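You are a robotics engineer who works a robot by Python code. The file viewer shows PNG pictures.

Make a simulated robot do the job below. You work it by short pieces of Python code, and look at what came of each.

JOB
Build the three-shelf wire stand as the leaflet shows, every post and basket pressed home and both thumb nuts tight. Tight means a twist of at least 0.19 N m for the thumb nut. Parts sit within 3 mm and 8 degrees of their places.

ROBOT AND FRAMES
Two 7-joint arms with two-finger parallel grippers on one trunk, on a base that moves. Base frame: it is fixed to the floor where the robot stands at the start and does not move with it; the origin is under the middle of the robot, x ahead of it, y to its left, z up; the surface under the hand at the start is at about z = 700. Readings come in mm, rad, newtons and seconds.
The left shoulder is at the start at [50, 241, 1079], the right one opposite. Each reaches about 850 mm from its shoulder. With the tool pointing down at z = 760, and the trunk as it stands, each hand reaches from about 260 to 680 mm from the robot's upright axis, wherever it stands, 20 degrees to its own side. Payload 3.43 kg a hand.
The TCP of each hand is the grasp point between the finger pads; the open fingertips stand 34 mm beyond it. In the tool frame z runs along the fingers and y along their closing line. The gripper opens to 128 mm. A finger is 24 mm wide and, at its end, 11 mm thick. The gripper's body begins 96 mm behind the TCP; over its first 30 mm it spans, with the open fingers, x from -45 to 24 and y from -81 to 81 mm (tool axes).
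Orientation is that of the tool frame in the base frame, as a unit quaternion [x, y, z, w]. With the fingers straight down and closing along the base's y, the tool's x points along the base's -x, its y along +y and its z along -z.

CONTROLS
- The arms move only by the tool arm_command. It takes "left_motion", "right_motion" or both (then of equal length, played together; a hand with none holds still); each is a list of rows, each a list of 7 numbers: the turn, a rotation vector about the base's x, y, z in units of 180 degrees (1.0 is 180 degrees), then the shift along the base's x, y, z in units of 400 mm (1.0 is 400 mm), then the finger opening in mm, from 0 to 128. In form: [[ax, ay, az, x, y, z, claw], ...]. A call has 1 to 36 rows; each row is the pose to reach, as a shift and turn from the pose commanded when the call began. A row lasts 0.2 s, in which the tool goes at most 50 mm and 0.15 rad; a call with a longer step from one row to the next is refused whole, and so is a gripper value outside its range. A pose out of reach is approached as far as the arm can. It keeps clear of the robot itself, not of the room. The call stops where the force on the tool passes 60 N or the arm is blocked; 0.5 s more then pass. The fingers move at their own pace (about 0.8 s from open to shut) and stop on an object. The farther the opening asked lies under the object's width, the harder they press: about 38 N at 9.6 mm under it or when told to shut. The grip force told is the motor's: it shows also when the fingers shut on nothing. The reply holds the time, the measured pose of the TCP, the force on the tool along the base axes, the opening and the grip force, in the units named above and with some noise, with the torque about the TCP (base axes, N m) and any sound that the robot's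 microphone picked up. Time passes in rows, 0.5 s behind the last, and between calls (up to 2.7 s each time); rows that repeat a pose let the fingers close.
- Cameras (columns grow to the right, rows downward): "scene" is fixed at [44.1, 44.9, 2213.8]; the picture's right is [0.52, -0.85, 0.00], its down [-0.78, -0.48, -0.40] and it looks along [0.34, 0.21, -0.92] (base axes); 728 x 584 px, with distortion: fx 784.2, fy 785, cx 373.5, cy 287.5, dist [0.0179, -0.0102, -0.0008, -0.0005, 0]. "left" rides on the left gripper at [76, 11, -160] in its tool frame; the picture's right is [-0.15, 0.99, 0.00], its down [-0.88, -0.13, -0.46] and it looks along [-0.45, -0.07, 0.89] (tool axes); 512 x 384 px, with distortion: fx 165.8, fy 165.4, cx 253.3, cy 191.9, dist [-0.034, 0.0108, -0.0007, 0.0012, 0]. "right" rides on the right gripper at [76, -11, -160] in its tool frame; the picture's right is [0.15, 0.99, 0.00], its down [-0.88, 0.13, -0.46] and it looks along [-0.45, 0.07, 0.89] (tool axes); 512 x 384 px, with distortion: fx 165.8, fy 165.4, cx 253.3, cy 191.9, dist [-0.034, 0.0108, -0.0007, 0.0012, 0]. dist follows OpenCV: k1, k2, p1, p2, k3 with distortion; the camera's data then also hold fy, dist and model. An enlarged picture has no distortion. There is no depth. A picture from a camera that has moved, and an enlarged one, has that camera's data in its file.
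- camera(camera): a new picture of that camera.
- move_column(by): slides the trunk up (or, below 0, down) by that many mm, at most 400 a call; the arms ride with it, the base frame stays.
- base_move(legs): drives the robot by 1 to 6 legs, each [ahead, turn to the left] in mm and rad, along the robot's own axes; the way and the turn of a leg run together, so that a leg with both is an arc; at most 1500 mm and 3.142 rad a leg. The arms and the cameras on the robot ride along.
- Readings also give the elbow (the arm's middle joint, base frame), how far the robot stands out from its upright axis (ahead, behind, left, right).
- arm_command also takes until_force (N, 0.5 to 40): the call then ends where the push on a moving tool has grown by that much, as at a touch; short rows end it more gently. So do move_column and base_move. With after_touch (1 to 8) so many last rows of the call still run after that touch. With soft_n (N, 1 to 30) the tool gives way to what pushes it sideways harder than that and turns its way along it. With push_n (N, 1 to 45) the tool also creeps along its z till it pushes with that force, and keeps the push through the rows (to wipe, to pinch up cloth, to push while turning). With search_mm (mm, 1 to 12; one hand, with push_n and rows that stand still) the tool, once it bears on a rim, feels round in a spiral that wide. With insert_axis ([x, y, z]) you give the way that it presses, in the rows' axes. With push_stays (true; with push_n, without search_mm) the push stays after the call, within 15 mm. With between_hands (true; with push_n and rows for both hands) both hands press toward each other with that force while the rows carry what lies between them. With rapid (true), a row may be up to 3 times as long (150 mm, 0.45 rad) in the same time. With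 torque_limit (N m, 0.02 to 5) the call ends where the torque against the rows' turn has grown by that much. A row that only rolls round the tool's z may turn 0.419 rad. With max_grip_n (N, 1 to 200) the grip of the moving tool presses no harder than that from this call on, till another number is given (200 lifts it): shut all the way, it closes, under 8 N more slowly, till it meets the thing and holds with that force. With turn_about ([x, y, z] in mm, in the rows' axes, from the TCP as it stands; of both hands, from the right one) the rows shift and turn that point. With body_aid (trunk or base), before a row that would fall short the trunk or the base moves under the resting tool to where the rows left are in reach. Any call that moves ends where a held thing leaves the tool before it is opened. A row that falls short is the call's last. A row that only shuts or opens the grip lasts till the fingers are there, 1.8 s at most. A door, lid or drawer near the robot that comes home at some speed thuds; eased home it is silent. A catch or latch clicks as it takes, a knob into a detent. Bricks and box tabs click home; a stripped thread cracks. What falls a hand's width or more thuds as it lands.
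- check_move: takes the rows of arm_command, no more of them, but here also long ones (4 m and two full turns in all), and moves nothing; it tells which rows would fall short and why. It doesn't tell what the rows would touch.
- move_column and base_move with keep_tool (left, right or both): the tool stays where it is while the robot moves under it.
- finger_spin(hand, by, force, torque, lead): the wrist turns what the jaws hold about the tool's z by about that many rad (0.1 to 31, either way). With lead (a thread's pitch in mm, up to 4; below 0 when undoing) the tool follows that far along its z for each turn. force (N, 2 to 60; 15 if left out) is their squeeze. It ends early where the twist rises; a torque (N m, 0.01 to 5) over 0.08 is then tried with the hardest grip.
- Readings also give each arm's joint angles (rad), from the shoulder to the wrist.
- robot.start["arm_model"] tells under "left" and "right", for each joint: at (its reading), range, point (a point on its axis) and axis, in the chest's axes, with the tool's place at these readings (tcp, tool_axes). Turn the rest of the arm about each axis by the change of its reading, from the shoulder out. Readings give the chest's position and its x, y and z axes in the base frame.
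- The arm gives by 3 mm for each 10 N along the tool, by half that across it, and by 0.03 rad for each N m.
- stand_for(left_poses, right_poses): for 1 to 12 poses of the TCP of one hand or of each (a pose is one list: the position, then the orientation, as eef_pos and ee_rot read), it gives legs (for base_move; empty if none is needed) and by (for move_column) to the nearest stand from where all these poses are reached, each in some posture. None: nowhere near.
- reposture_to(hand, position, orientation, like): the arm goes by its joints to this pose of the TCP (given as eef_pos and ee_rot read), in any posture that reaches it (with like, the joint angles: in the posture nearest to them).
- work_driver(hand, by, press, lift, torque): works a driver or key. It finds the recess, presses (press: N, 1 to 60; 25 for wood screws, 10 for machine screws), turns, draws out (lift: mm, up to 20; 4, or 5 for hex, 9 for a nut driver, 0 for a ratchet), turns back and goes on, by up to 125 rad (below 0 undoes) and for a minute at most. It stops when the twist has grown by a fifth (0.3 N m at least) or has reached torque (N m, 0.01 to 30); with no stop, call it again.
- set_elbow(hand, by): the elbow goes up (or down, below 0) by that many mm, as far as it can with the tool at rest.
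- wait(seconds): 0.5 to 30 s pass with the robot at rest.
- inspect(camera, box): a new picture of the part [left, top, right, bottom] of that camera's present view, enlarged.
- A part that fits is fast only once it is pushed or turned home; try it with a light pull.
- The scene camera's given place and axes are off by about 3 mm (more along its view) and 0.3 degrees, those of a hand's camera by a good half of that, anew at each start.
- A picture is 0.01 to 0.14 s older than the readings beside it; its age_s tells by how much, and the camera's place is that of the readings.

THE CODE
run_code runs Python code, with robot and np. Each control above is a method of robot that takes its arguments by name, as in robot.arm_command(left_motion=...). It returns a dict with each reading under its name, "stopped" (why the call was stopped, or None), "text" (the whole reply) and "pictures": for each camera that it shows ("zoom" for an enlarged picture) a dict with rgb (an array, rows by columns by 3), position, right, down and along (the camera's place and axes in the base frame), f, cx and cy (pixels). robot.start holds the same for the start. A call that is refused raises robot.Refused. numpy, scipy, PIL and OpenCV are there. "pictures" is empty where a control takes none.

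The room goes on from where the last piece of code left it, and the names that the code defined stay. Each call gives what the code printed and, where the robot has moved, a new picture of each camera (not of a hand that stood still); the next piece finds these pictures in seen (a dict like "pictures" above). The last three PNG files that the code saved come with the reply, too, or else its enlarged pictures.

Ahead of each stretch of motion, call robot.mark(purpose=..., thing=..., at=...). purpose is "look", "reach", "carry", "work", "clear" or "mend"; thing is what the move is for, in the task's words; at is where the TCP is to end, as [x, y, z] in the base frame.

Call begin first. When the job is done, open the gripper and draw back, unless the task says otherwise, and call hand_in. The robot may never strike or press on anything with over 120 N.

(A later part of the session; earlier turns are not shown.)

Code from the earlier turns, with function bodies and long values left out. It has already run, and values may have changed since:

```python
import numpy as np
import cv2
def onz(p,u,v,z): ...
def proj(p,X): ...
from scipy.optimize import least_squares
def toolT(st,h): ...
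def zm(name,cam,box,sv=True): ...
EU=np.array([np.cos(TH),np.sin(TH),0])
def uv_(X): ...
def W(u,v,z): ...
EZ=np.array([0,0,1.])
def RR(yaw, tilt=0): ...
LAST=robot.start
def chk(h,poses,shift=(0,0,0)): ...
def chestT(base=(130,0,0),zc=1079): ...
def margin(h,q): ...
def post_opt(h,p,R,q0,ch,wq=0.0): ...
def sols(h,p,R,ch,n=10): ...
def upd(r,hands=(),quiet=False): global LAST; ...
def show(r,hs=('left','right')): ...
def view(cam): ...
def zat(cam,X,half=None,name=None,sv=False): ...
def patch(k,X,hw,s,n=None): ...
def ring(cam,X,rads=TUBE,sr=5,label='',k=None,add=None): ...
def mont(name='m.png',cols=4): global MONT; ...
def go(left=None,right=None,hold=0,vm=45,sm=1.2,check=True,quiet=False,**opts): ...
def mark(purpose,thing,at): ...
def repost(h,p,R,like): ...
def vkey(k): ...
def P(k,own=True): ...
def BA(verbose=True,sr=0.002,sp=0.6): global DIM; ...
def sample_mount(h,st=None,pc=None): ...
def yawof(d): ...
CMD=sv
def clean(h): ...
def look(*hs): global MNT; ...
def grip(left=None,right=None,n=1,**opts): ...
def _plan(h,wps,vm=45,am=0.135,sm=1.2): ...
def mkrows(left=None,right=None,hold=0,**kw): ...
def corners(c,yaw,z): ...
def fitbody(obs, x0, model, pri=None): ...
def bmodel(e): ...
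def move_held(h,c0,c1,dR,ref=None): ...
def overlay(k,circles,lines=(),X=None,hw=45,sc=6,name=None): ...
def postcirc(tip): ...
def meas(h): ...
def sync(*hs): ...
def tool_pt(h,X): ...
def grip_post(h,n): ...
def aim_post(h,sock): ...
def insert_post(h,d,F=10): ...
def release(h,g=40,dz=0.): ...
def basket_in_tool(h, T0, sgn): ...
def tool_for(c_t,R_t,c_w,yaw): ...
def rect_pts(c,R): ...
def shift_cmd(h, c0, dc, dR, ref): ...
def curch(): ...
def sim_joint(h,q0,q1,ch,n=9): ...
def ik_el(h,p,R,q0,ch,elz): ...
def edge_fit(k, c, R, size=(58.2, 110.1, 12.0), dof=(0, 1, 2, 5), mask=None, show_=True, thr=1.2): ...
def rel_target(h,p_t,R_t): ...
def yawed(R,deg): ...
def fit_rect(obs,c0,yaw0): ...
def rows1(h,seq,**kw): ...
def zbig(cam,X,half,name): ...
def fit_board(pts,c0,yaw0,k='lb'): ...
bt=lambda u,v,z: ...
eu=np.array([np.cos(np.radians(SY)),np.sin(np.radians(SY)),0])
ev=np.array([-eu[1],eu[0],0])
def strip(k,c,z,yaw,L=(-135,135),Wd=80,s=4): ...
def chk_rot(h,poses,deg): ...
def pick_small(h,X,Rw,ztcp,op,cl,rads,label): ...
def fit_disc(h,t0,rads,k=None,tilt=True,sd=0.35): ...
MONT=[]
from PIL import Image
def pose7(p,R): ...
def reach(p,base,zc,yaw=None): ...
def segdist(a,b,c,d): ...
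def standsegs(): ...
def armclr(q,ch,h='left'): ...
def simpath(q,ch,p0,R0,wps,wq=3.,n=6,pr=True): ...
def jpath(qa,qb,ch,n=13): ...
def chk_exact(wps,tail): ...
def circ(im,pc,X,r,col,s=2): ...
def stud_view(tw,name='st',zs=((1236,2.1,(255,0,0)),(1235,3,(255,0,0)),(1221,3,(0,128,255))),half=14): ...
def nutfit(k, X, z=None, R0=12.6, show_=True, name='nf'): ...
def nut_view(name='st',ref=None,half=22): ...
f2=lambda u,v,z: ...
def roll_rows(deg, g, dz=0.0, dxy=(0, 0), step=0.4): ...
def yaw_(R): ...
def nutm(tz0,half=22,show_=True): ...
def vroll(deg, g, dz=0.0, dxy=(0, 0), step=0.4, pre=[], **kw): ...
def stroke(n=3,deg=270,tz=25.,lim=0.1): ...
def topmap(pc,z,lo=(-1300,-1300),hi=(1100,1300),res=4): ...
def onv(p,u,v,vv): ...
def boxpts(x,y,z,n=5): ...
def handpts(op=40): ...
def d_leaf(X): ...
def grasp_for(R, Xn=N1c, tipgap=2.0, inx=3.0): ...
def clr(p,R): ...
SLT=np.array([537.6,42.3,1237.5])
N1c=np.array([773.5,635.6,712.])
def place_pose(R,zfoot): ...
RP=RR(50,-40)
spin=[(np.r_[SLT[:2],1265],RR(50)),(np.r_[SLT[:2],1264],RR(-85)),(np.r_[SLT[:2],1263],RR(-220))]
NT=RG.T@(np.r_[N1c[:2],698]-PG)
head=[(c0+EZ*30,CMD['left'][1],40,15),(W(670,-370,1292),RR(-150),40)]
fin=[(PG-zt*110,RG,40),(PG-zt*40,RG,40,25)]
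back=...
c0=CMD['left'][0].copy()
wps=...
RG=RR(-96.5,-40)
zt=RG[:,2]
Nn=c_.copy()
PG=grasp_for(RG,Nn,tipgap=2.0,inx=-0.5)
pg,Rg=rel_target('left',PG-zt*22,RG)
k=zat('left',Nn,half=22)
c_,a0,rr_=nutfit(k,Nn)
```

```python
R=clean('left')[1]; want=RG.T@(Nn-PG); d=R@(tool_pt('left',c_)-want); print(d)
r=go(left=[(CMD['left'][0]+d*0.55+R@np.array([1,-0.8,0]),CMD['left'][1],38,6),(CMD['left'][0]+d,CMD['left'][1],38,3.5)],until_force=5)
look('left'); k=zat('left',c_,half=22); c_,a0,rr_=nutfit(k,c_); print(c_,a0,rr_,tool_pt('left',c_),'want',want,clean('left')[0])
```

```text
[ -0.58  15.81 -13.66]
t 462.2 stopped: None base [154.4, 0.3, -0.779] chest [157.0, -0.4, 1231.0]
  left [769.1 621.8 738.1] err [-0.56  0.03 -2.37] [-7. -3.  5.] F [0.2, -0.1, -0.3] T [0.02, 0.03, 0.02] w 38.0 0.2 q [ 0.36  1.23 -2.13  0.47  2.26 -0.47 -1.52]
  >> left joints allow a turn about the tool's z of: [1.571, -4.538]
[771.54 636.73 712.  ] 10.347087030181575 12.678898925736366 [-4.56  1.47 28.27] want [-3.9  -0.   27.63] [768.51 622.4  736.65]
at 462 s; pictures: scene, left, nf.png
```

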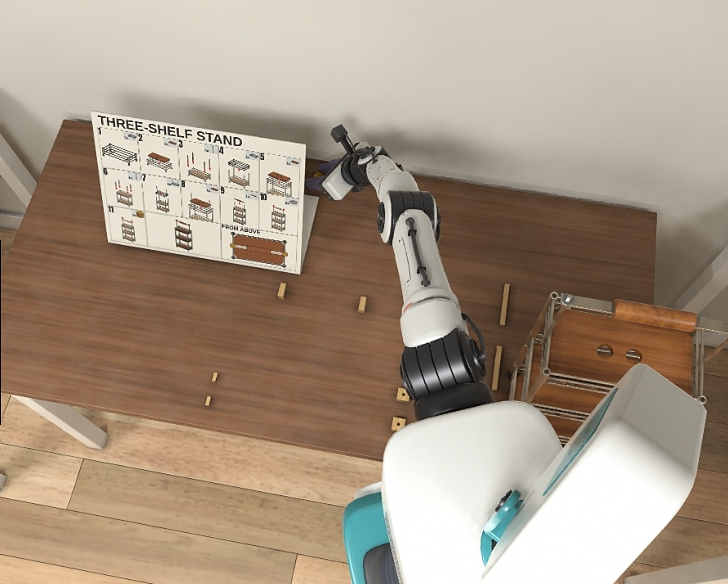

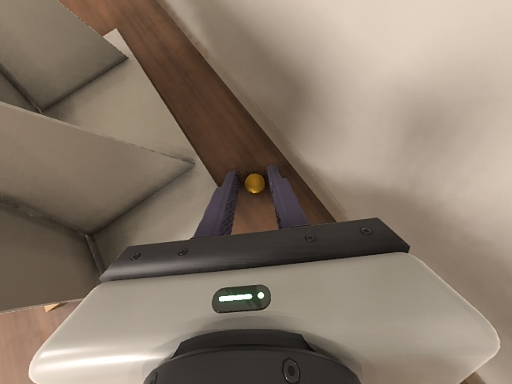

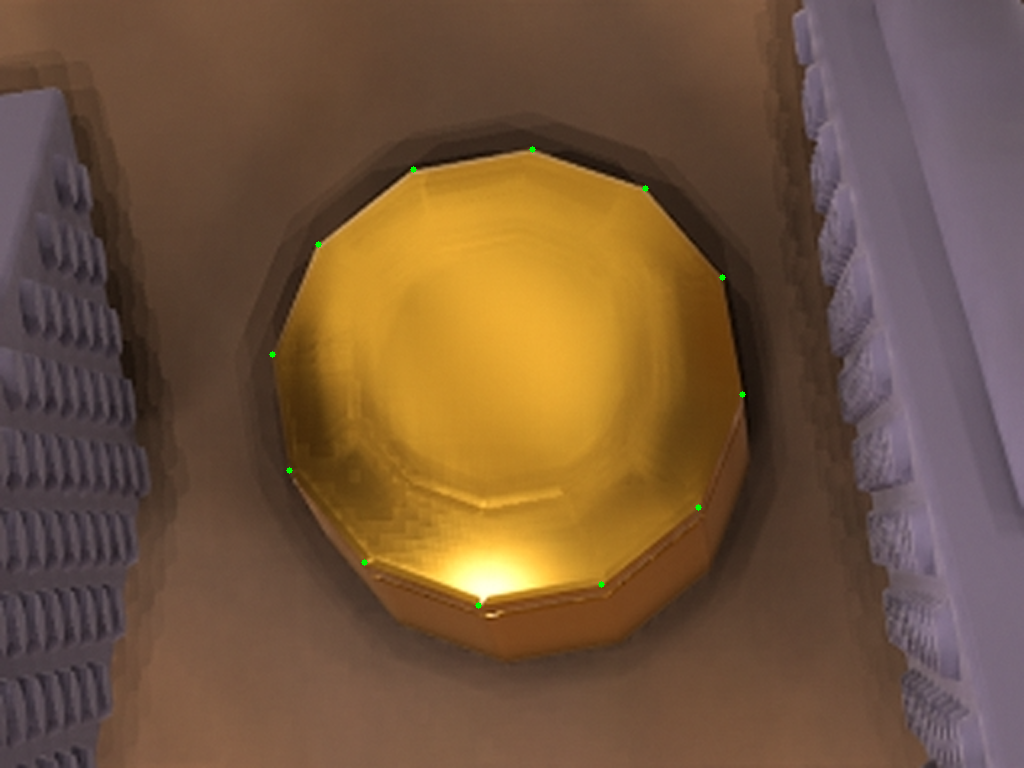

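```python
d=clean('left')[1]@np.array([0,1.1,0])-EZ*1.2
r=robot.arm_command(left_motion=[[0,0,0,*[float(x) for x in d/400],0.]]*6,max_grip_n=28); CMD['left'][0]=CMD['left'][0]+d; CMD['left'][2]=0; upd(r,quiet=True); show(r,['left'])
look('left'); k=zat('left',c_,half=22); c_,a0,rr_=nutfit(k,c_); TN1=tool_pt('left',c_); RG1=clean('left')[1]; print(c_,a0,rr_,TN1,clean('left')[0]); print('nut axis in tool',RG1.T@EZ, toolT(r,'left')[1].T@EZ)
```

```text
t 463.8 stopped: None base [154.4, 0.3, -0.779] chest [156.9, -0.5, 1231.0]
  left [770.5 621.8 736.2] err [-0.26  0.16 -3.06] [-5. -2.  7.] F [0.4, 0.9, 0.6] T [0.01, 0.01, -0.03] w 24.4 22.3 q [ 0.34  1.22 -2.11  0.44  2.29 -0.48 -1.54]
  >> left joints allow a turn about the tool's z of: [1.396, -4.712]
[771.26 636.86 712.  ] 11.562023733836858 12.663126962992417 [-3.44 -0.32 26.84] [770.07 622.37 734.82]
nut axis in tool [ 0.64 -0.   -0.77] [ 0.64 -0.   -0.77]
at 464 s; pictures: scene, left, nf.png
```

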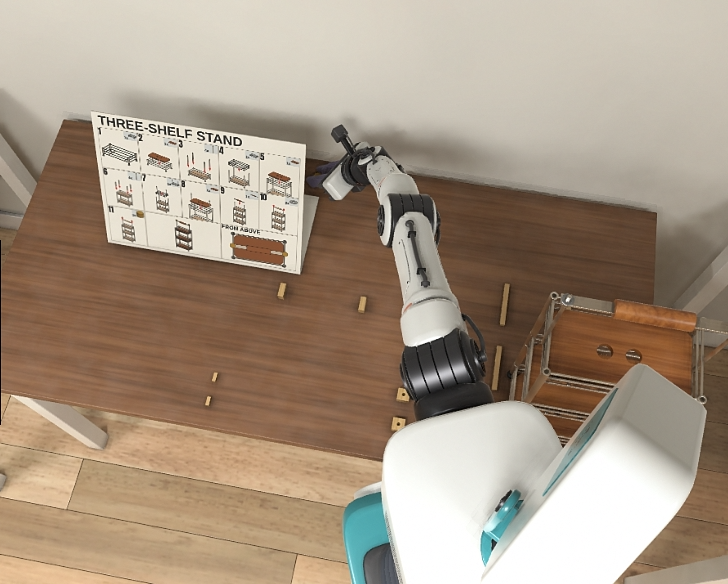

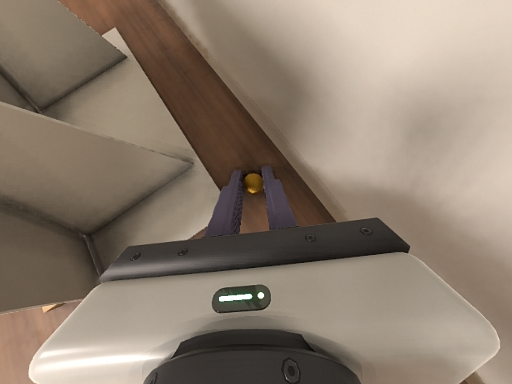

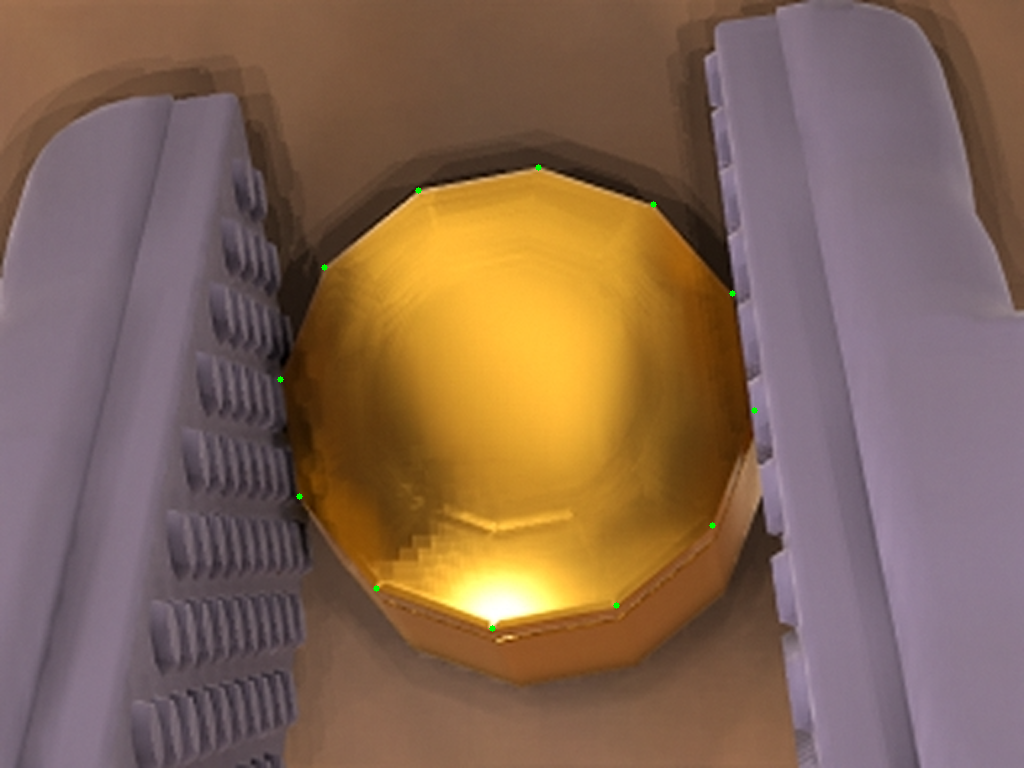

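```python
AXN=np.array([0.643,0,-0.766]); NT=TN1-AXN*14.1; print('foot in tool',NT)
look('scene'); MONT.clear(); o=ring('scene',np.r_[SLT[:2],1223.5],[(8.95,0)],sr=6,label='washerL'); print(o[0]); mont()
c0=CMD['left'][0].copy(); R0=CMD['left'][1]
def chain(psi,mids):
    RP=RR(psi,-40)
    return [(c0-zt*15+EZ*8,R0),(c0-zt*100+EZ*15,R0)]+mids+[(place_pose(RP,1275)+EU*45,RP),(place_pose(RP,1262),RP),(place_pose(RP,1227),RP),(np.r_[SLT[:2],1266],RR(psi)),(np.r_[SLT[:2],1264],RR(psi-135)),(np.r_[SLT[:2],1263],RR(psi-270)),(np.r_[SLT[:2],1263],RR(psi-135)),(np.r_[SLT[:2],1263],RR(psi))]
M={'a':[(W(790,90,920),RR(-80,-40)),(W(700,-10,1150),RR(-10,-40))],'b':[(W(780,80,960),RR(-60,-40)),(W(680,-40,1200),RR(10,-40))],'c':[(W(740,40,1060),RR(-30,-40))]}
for psi in (50,20):
    for k_,m in M.items(): print(psi,k_,chk('left',chain(psi,m))[:230])
```

```text
foot in tool [-12.5   -0.32  37.64]
[ 540.35   39.05 1223.5 ]
50 a every row is in reach
50 b every row is in reach
50 c every row is in reach
20 a every row is in reach
20 b every row is in reach
20 c every row is in reach
at 464 s; pictures: scene, m.png
```

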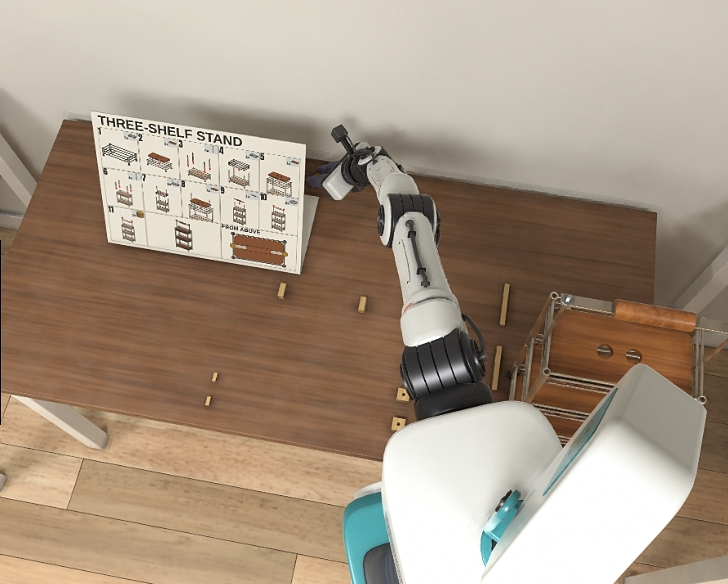

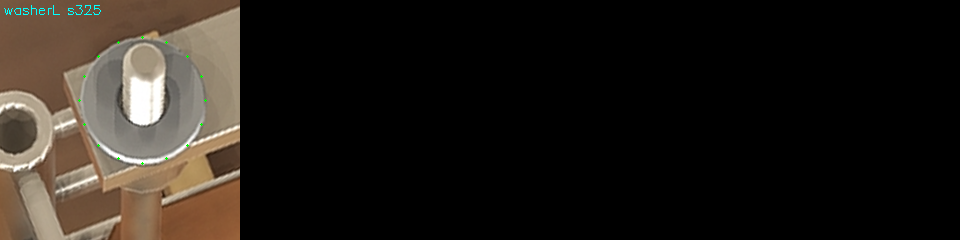

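```python
SLT=np.array([540.,40.5,1237.5]); RP=RR(50,-40)
wps=[(c0-zt*12+EZ*8,R0,0,10),(c0-zt*100+EZ*15,R0,0,35),(W(770,70,980),RR(-55,-40),0),(W(680,-40,1200),RR(10,-40),0),(place_pose(RP,1275)+EU*40,RP,0,35),(place_pose(RP,1262),RP,0,14)]
print(chk_exact(wps,[(place_pose(RP,1227),RP),(np.r_[SLT[:2],1266],RR(50)),(np.r_[SLT[:2],1264],RR(-85)),(np.r_[SLT[:2],1263],RR(-220))]))
mark('carry','thumb nut',place_pose(RP,1227))
r=go(left=wps); print(uv_(np.array(LAST['left_elbow'])),LAST['left_elbow'][2])
def tilt_view(name='st',half=24):
    look('left'); p,R=clean('left'); k=zat('left',p+R@TN1-EZ*22,half=half,name=name,sv=False); pc=P(k,False)
    c,a0,rr_=nutfit(k,p+R@TN1,show_=False); print('tcp',p,LAST['left_eef_pos'],'nut',c,tool_pt('left',c),round(a0,1),round(rr_,2),'axis',R@AXN)
    im=cv2.resize(pc['rgb'].astype(np.uint8),None,fx=2,fy=2,interpolation=cv2.INTER_CUBIC)
    circ(im,pc,np.r_[c[:2],1223.5],8.95,(0,255,0)); circ(im,pc,np.r_[c[:2],1237.5],2.1,(255,0,0)); circ(im,pc,c-EZ*14.1,12.6,(0,128,255)); circ(im,pc,c,12.6,(0,255,255))
    Image.fromarray(im).save(name+'.png'); return pc,c
pc,c=tilt_view()
```

```text
(True, 29)
t 470.0 stopped: None base [154.4, 0.3, -0.779] chest [158.0, -0.8, 1231.5]
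  left [ 549.3   49.6 1294.9] err [ 0.15 -2.3  -3.97] [-0.  5.  1.] F [-0.1, 0.2, -1.3] T [0.02, -0.04, 0.02] w 24.4 22.9 q [ 0.8   2.02 -0.2   1.95  2.8  -1.69  2.13]
  >> left joints allow a turn about the tool's z of: [5.411, -0.873]
[610.35 182.13] 1337.5
tcp [ 548.71   51.21 1294.43] [549.3, 49.6, 1294.9] nut [ 539.75   40.16 1271.67] [-3.75 -0.29 26.58] 8.7 12.68 axis [ 0. -0.  1.]
at 470 s; pictures: scene, left, st.png
```

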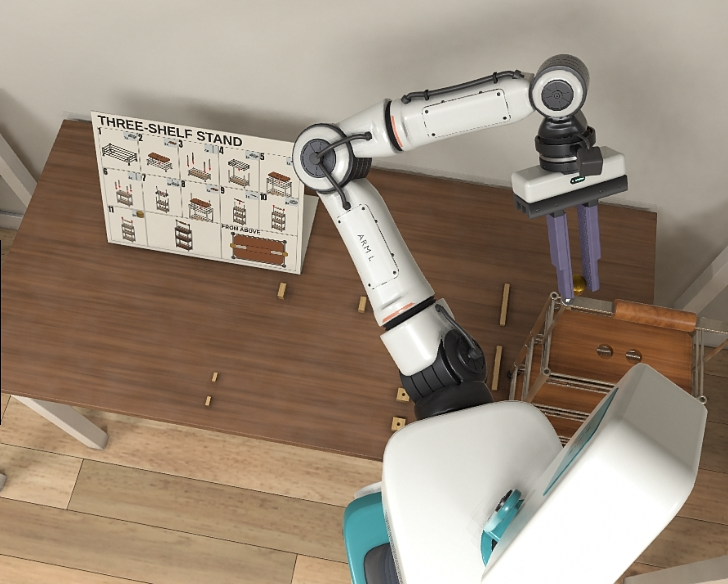

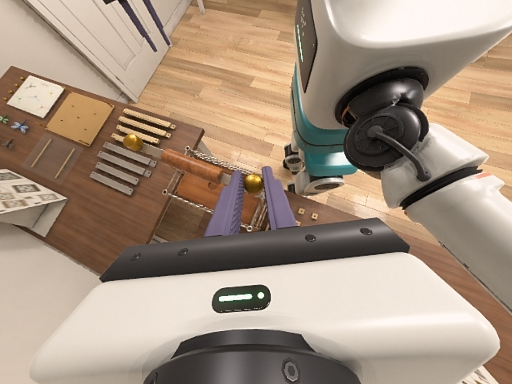

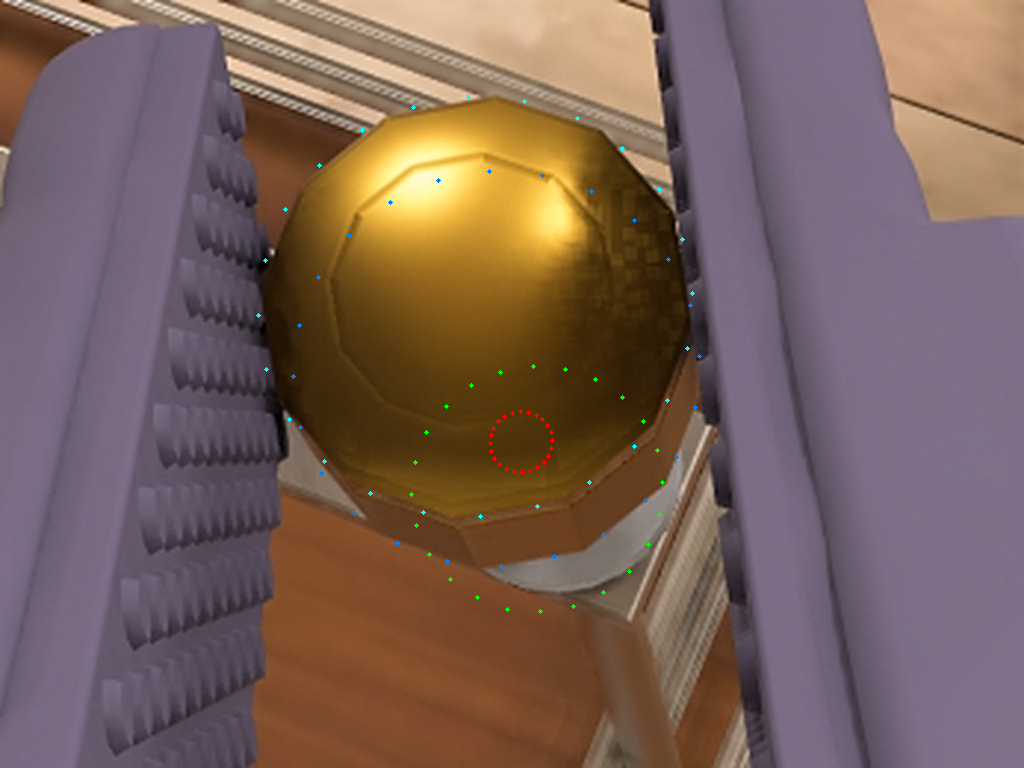

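```python
def arcfit(pc,pts,z,r,x0):
    V=np.array([onz(pc,u/2-0.25,v/2-0.25,z) for u,v in pts]); s=least_squares(lambda x:np.linalg.norm(V[:,:2]-x,axis=1)-r,x0[:2]); return s.x,s.fun.round(2)
xw,res_=arcfit(pc,((492,570),(522,584),(556,590),(600,583),(634,562),(660,528),(676,478)),1223.5,8.95,c); print(xw,res_,xw-c[:2])
cn=onz(pc,630/2,618/2,1222); xs=cn[:2]-ev[:2]*9.35-eu[:2]*7.97; print(xs,xs-c[:2])
look('left'); zm('wz','left',[246,180,270,198])
```

```text
[537.73  39.97] [-0.24 -0.09  0.08  0.22  0.12 -0.11 -0.21] [-2.02 -0.19]
[537.79  39.75] [-1.97 -0.41]
at 470 s; pictures: wz.png
```

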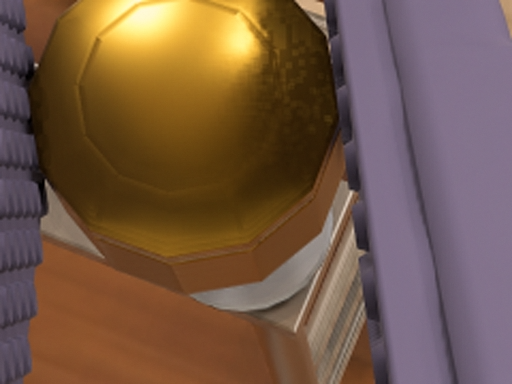

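```python
c0=CMD['left'][0].copy(); d=np.array([-2.0,-0.3,0])
r=go(left=[(c0+d-EZ*8,CMD['left'][1],0,4),(c0+d-EZ*16,CMD['left'][1],0,3)])
def tilt_view2():
    pc,c=tilt_view(); im=np.array(Image.open('st.png'))
    for sgn in (1,-1):
        for s in (0,8,16,24,32):
            a,b_=proj(pc,np.r_[c[:2],1222]+ev*(9.35-s)+eu*7.97*sgn)[0]; cv2.circle(im,(int(round(a*2+.5)),int(round(b_*2+.5))),3,(255,0,255),-1)
    Image.fromarray(im).save('st.png'); return pc,c
pc,c=tilt_view2()
```

```text
t 471.8 stopped: None base [154.4, 0.3, -0.779] chest [158.0, -0.8, 1231.5]
  left [ 547.1   51.6 1277.2] err [-0.05 -0.   -5.67] [ 1.  5. -1.] F [0.5, 0.7, -1.2] T [0.01, 0.01, 0.03] w 24.4 22.4 q [ 0.87  2.02 -0.29  2.    2.78 -1.66  2.11]
  >> left joints allow a turn about the tool's z of: [5.411, -1.047]
tcp [ 547.19   53.23 1277.4 ] [547.1, 51.6, 1277.2] nut [ 538.14   42.21 1254.66] [-3.76 -0.25 26.57] 8.1 12.67 axis [ 0. -0.  1.]
at 472 s; pictures: scene, left, st.png
```

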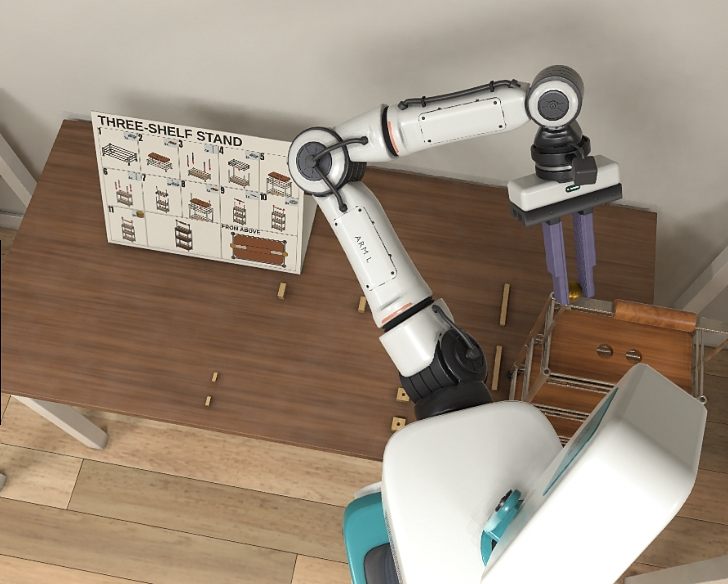

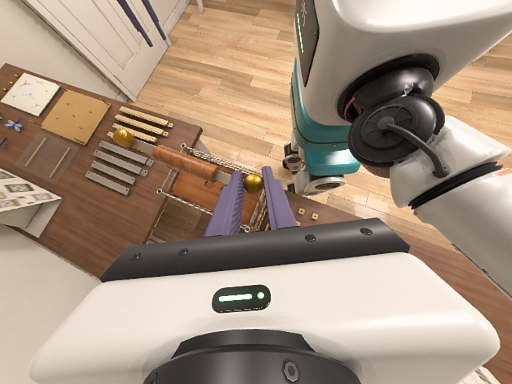

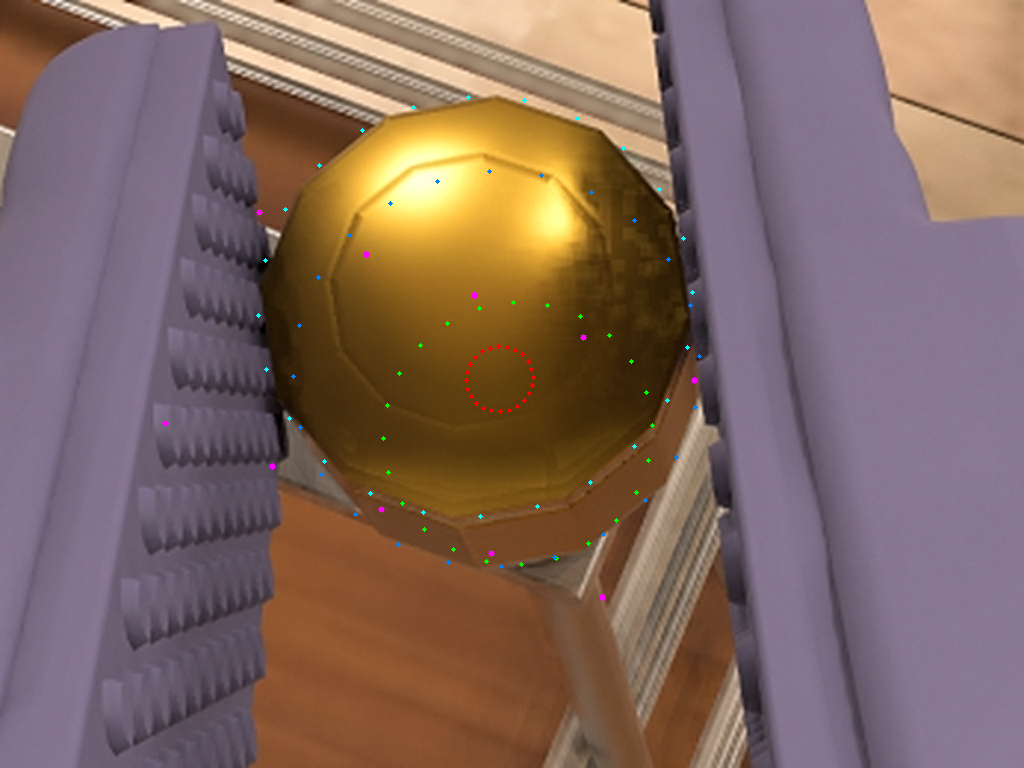

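```python
cn=onz(pc,580/2,591/2,1222); xs=cn[:2]-ev[:2]*9.35-eu[:2]*7.97; d=np.r_[xs-c[:2],-1.5]; print(d)
r=rows1('left',[d,d])
pc,c=tilt_view2()
```

```text
[ 0.67 -1.32 -1.5 ]
t 472.3 stopped: None base [154.4, 0.3, -0.779] chest [158.0, -0.8, 1231.5]
  left [ 547.3   50.8 1277.8] err [-0.53  0.52 -3.57] [-0.  5.  1.] F [0.0, -0.3, -0.4] T [-0.01, 0.01, 0.02] w 24.4 22.9 q [ 0.87  2.02 -0.29  2.    2.78 -1.66  2.11]
  >> left joints allow a turn about the tool's z of: [5.411, -1.047]
tcp [ 548.26   50.84 1277.13] [547.3, 50.8, 1277.8] nut [ 539.26   39.84 1254.37] [-3.76 -0.25 26.57] 8.1 12.67 axis [ 0. -0.  1.]
at 472 s; pictures: scene, st.png
```

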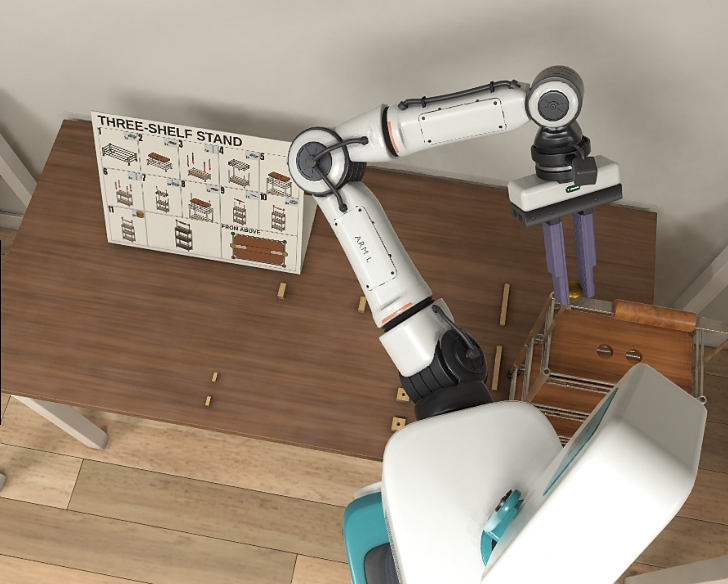

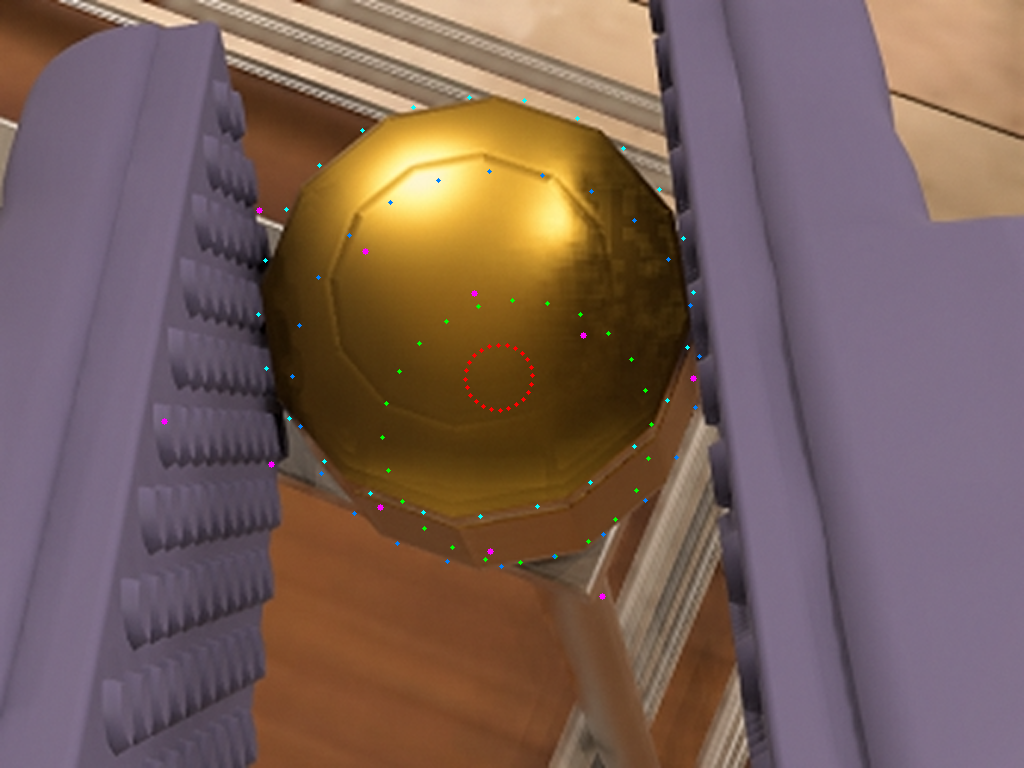

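```python
cn=onz(pc,587/2,589/2,1222); xs=cn[:2]-ev[:2]*9.35-eu[:2]*7.97; d=np.r_[0.8*(xs-c[:2]),0]; print(d)
mark('carry','thumb nut',np.array(LAST['left_eef_pos'])+d-EZ*13)
r=rows1('left',[d-EZ*1.5])
r=robot.arm_command(left_motion=[[0,0,0,0,0,0,0.]]*7,push_n=5,insert_axis=[0,0,-1]); upd(r,('left',),quiet=True); show(r,['left'])
pc,c=tilt_view2()
```

```text
[ 0.25 -0.78  0.  ]
t 472.8 stopped: None base [154.4, 0.3, -0.779] chest [158.1, -0.8, 1231.5]
  left [ 548.    49.  1275.6] err [-0.08 -0.5  -4.27] [-0.  5.  1.] F [-0.8, 0.2, -1.3] T [0.02, 0.0, 0.0] w 24.4 23.4 q [ 0.86  2.02 -0.29  2.    2.77 -1.66  2.11]
  >> left joints allow a turn about the tool's z of: [5.411, -1.047]
t 474.7 stopped: None base [154.3, 0.3, -0.779] chest [157.5, -0.7, 1231.5]
  left [ 547.2   50.7 1266.5] err [0. 0. 0.] [0. 0. 0.] F [-1.8, 1.2, -1.1] T [0.02, -0.09, -0.07] w 24.4 22.8 q [ 0.9   2.02 -0.35  2.03  2.76 -1.64  2.09]
  >> left joints allow a turn about the tool's z of: [5.411, -1.047]
tcp [ 547.1    49.75 1265.07] [547.2, 50.7, 1266.5] nut [ 537.98   38.81 1242.33] [-3.75 -0.22 26.58] 6.6 12.67 axis [ 0.01 -0.    1.  ]
at 475 s; pictures: scene, left, st.png
```

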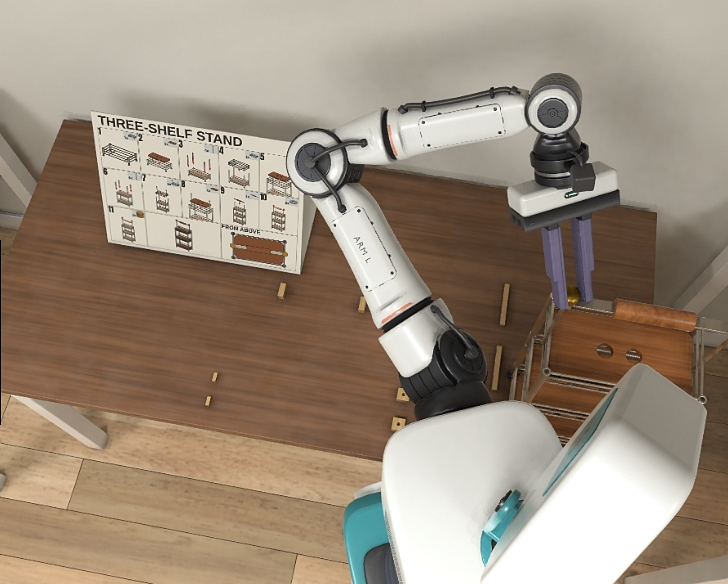

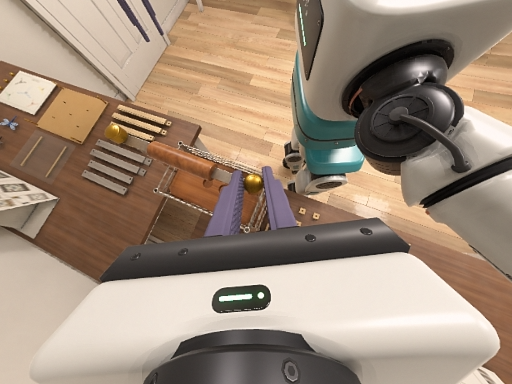

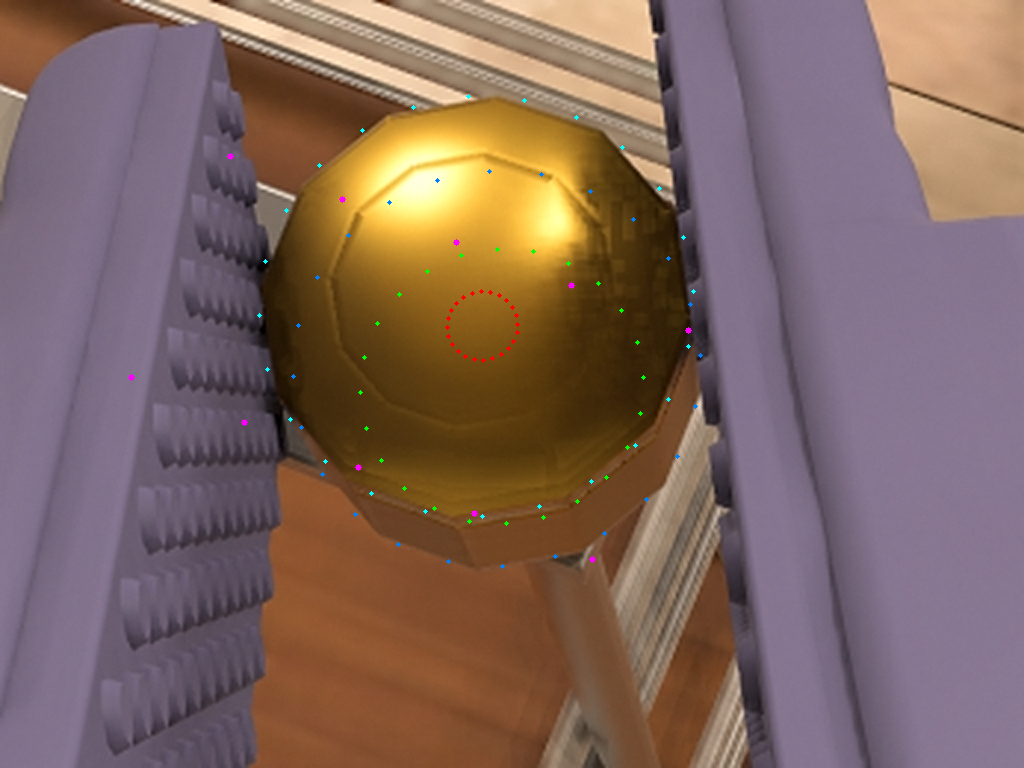

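```python
sync('left')
mark('work','thumb nut',np.r_[c[:2],1267.5])
r=robot.arm_command(left_motion=[[0,0,0,0,0,0,38.]]); upd(r,quiet=True); CMD['left'][2]=38; show(r,['left'])
pc,c=tilt_view2(); sync('left')
pg,Rg=rel_target('left',np.r_[c[:2],1269.],RR(51))
r=go(left=[(pg,Rg,36)])
print(LAST['left_elbow'])
t2,a0=nutm(LAST['left_eef_pos'][2]-1241)
```

```text
t 475.5 stopped: None base [154.4, 0.3, -0.779] chest [157.9, -0.8, 1231.5]
  left [ 547.5   50.3 1266. ] err [0.35 0.07 0.21] [-0. -3.  2.] F [0.5, -0.1, 0.2] T [0.04, -0.01, 0.01] w 38.3 0.1 q [ 0.9   2.02 -0.36  2.03  2.76 -1.64  2.08]
  >> left joints allow a turn about the tool's z of: [5.411, -1.047]
tcp [ 549.85   51.89 1264.8 ] [547.5, 50.3, 1266.0] nut [ 539.26   40.33 1242.03] [-2.63  0.58 27.52] 7.7 12.66 axis [ 0. -0.  1.]
t 477.3 stopped: None base [154.4, 0.3, -0.779] chest [157.7, -1.0, 1231.5]
  left [ 537.5   38.3 1271.3] err [-0.58 -1.23  1.7 ] [-0. -4.  1.] F [-0.3, 0.6, -0.1] T [-0.03, 0.0, -0.01] w 36.2 0.0 q [ 0.33  2.34  0.38  2.1   2.58 -1.71  2.3 ]
  >> left joints allow a turn about the tool's z of: [5.585, -0.873]
[479.4, 328.3, 1446.3]
tcp [ 538.02   39.53 1270.06] [537.5, 38.3, 1271.3] nut in tool [-4.32 -0.56 31.34] rim z 1239.3 a0 7.5 yaw 51.0
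at 477 s; pictures: scene, left, st.png, nf.png
```

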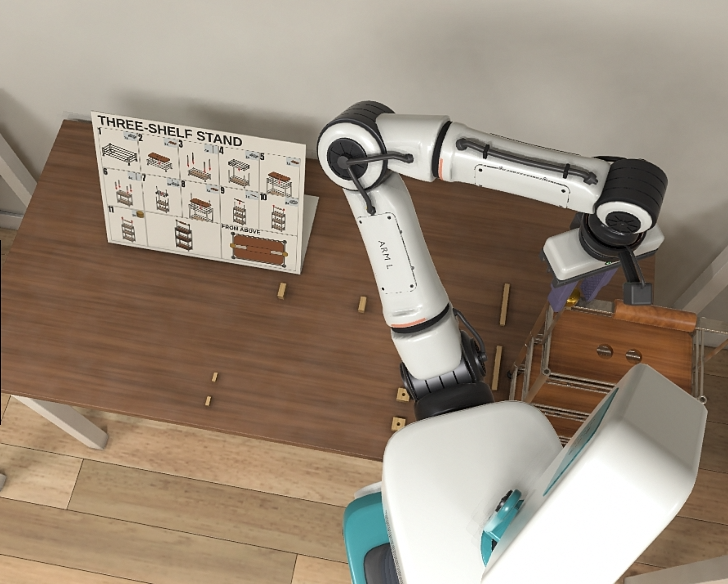

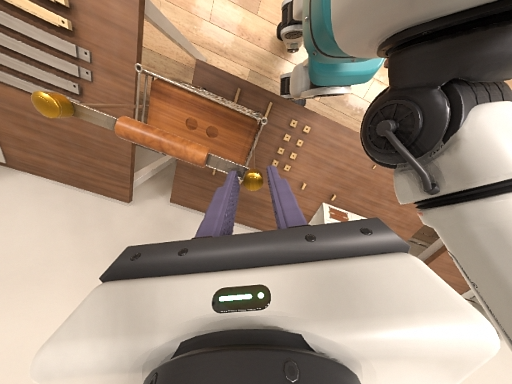

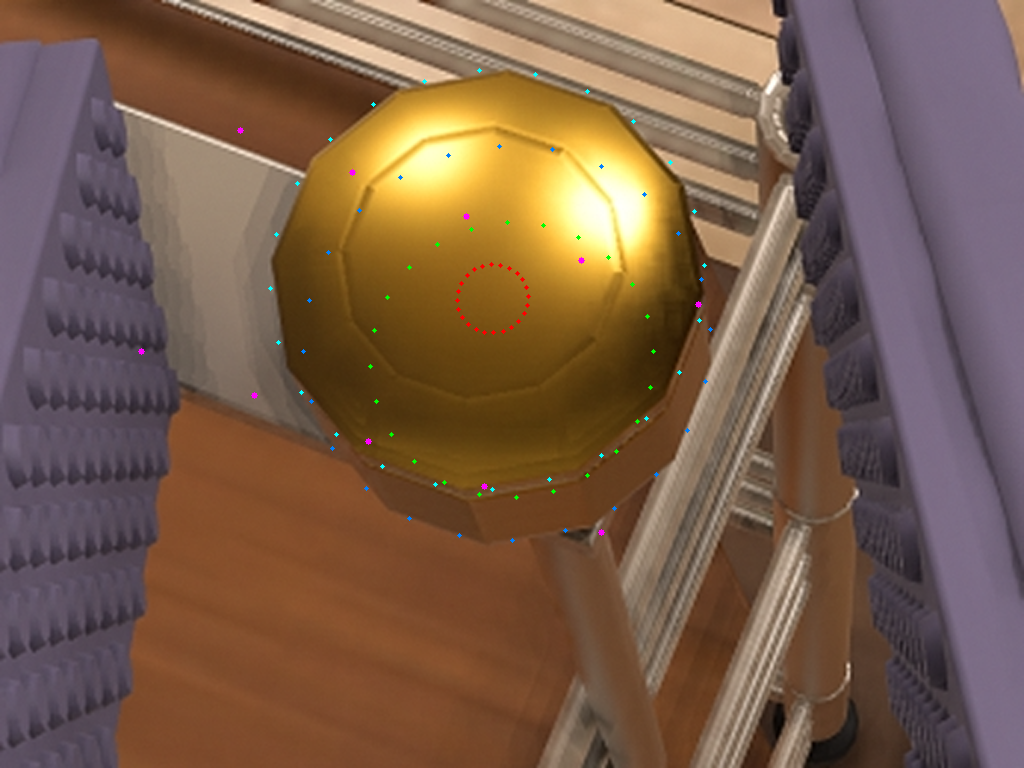

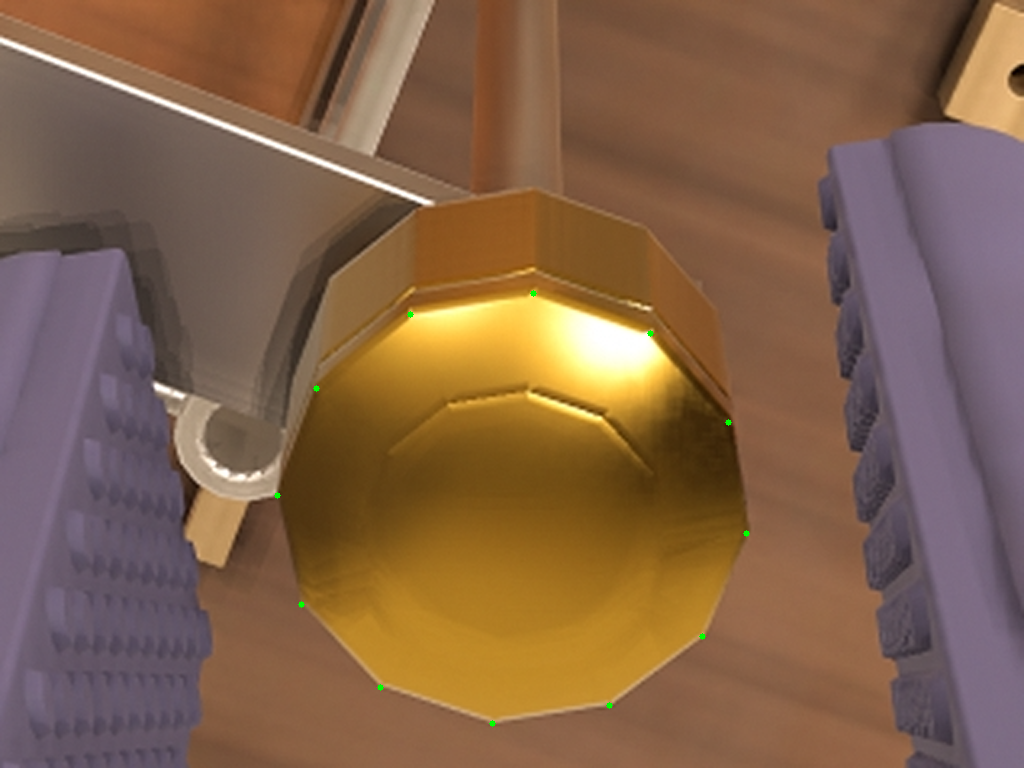

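```python
R=CMD['left'][1]; d=R@np.array([-3.6,-0.5,0])-EZ*4
r=rows1('left',[d*0.6,d,d]); t2,a0=nutm(26.5,show_=False)
if abs(t2[1])>0.9 or abs(t2[0]+0.5)>1.3:
    d=R@np.array([t2[0]+0.5,t2[1],0]); r=rows1('left',[d,d]); t2,a0=nutm(26.5,show_=False)
assert abs(t2[1])<1.3 and abs(t2[0]+0.5)<1.8
r=grip(left=0,max_grip_n=7)
r=vroll(270,0,dz=-1.3,torque_limit=0.1)
t2,a0=nutm(25.5)
```

```text
t 478.0 stopped: None base [154.4, 0.3, -0.779] chest [157.9, -0.8, 1231.5]
  left [ 539.1   40.2 1266.5] err [-1.64 -1.82  0.9 ] [-3. -4. -1.] F [-0.9, -0.5, -0.5] T [0.0, 0.0, 0.03] w 36.2 0.1 q [ 0.33  2.32  0.36  2.11  2.57 -1.71  2.3 ]
  >> left joints allow a turn about the tool's z of: [5.585, -0.873]
tcp [ 539.68   41.92 1266.96] [539.1, 40.2, 1266.5] nut in tool [-1.58 -0.54 27.73] rim z 1239.0 a0 6.9 yaw 51.0
t 479.9 stopped: None base [154.4, 0.3, -0.779] chest [157.8, -0.7, 1231.5]
  left [ 538.9   40.4 1266.5] err [-1.84 -1.62  0.9 ] [-3. -4. -1.] F [-0.6, 0.7, 0.2] T [0.01, 0.05, 0.0] w 24.2 5.4 q [ 0.33  2.32  0.36  2.11  2.57 -1.71  2.3 ]
  >> left joints allow a turn about the tool's z of: [5.585, -0.873]
t 482.7 stopped: None base [154.4, 0.3, -0.779] chest [157.6, -0.7, 1231.5]
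  left [ 539.8   40.7 1265.6] err [-0.94 -1.32  1.3 ] [ 3.  3. -0.] F [-2.7, 0.7, -0.5] T [0.02, 0.06, 0.02] w 24.2 5.5 q [-0.32  1.96  1.22  2.11  2.42 -2.02 -2.  ]
  >> left joints allow a turn about the tool's z of: [0.873, -5.585]
tcp [ 538.73   42.09 1265.19] [539.8, 40.7, 1265.6] nut in tool [-0.48 -0.3  25.76] rim z 1239.6 a0 8.2 yaw 141.0
at 483 s; pictures: scene, left, nf.png
```

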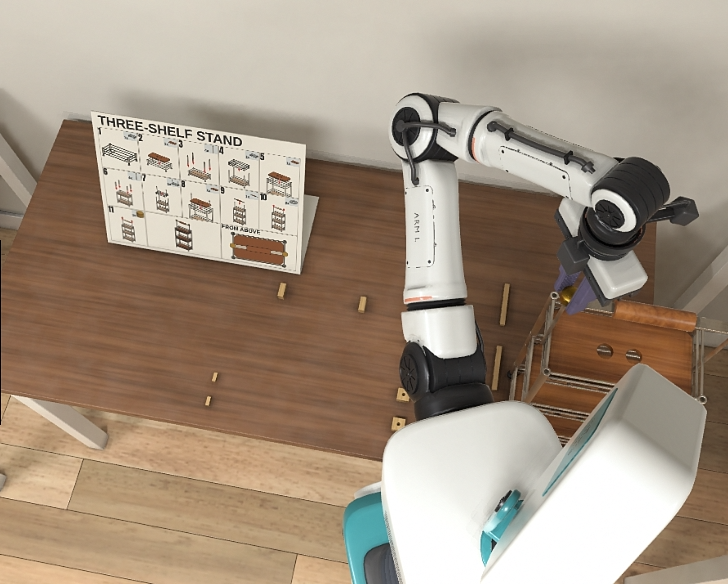

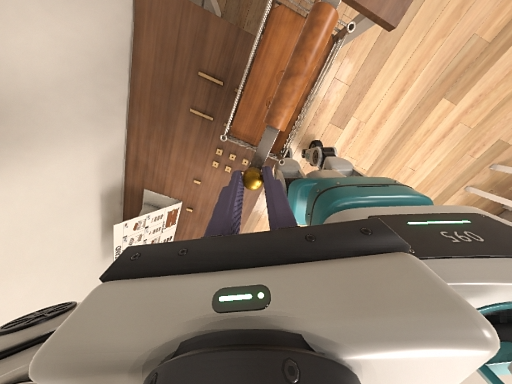

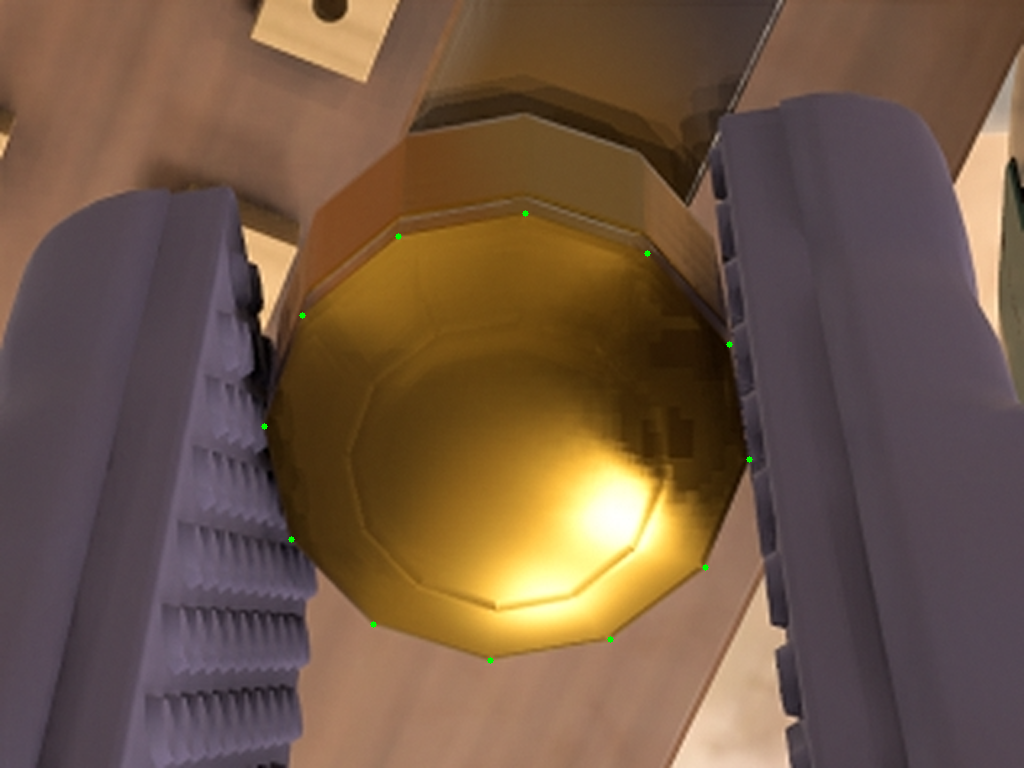

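```python
print(armclr(np.array(LAST['left_joint angles']),curch()))
r=stroke(2,tz=26.5)
t2,a0=nutm(25.5)
```

```text
[185, 234]
t 486.0 stopped: None base [154.4, 0.3, -0.779] chest [157.0, 0.6, 1229.8]
  left [ 540.3   39.5 1265.8] err [-0.44 -2.52  1.5 ] [ 7. -1.  9.] F [0.4, -0.4, -0.1] T [0.01, -0.01, 0.03] w 33.3 0.0 q [ 0.33  2.33  0.36  2.11  2.58 -1.71  2.3 ]
  >> left joints allow a turn about the tool's z of: [5.585, -0.873]
tcp [ 540.45   40.9  1264.68] [540.3, 39.5, 1265.8] nut in tool [-1.4   0.57 26.65] rim z 1238.6 a0 8.8 yaw 51.5
t 487.3 stopped: None base [154.4, 0.3, -0.779] chest [156.8, 1.1, 1229.9]
  left [ 539.8   39.6 1265.7] err [-0.94 -2.42  1.4 ] [ 5. -2. -1.] F [-0.6, 2.2, 0.5] T [0.04, -0.03, -0.01] w 24.0 9.5 q [ 0.33  2.33  0.36  2.1   2.58 -1.71  2.29]
  >> left joints allow a turn about the tool's z of: [5.585, -0.873]
t 490.2 stopped: None base [154.4, 0.3, -0.779] chest [157.0, 1.3, 1232.0]
  left [ 539.4   40.3 1264.6] err [-1.34 -1.72  1.05] [ 5.  2. -5.] F [-2.8, 1.3, 0.4] T [0.03, 0.02, -0.02] w 24.0 9.9 q [-0.34  1.96  1.24  2.11  2.42 -2.02 -1.99]
  >> left joints allow a turn about the tool's z of: [0.873, -5.585]
t 493.6 stopped: None base [154.4, 0.3, -0.779] chest [157.2, 1.1, 1232.0]
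  left [ 539.6   40.1 1263.7] err [-1.14 -1.92  0.15] [ 2. -4.  1.] F [0.0, -0.1, 0.3] T [0.01, -0.03, 0.0] w 33.5 0.0 q [ 0.33  2.33  0.35  2.11  2.57 -1.7   2.29]
  >> left joints allow a turn about the tool's z of: [5.585, -0.873]
tcp [ 541.65   41.14 1263.22] [539.6, 40.1, 1263.7] nut in tool [-1.24  0.48 26.38] rim z 1237.1 a0 7.7 yaw 51.1
t 494.9 stopped: None base [154.3, 0.3, -0.779] chest [157.0, 1.2, 1232.0]
  left [ 539.1   40.6 1263.7] err [-1.64 -1.42  0.15] [ 4. -0.  6.] F [-1.1, 1.8, 0.4] T [-0.02, -0.02, 0.01] w 24.5 4.1 q [ 0.33  2.33  0.35  2.11  2.58 -1.7   2.29]
  >> left joints allow a turn about the tool's z of: [5.585, -0.873]
t 497.8 stopped: None base [154.4, 0.3, -0.779] chest [157.0, 1.2, 1231.7]
  left [ 538.4   40.7 1263.8] err [-2.34 -1.32  1.  ] [ 6.  4. -9.] F [-2.2, 1.8, -0.7] T [0.04, 0.06, 0.04] w 24.5 4.2 q [-0.32  1.96  1.22  2.11  2.42 -2.01 -2.  ]
  >> left joints allow a turn about the tool's z of: [0.873, -5.585]
tcp [ 539.16   41.85 1263.42] [538.4, 40.7, 1263.8] nut in tool [-0.46 -0.33 25.02] rim z 1238.6 a0 8.8 yaw 140.6
at 498 s; pictures: scene, nf.png
```

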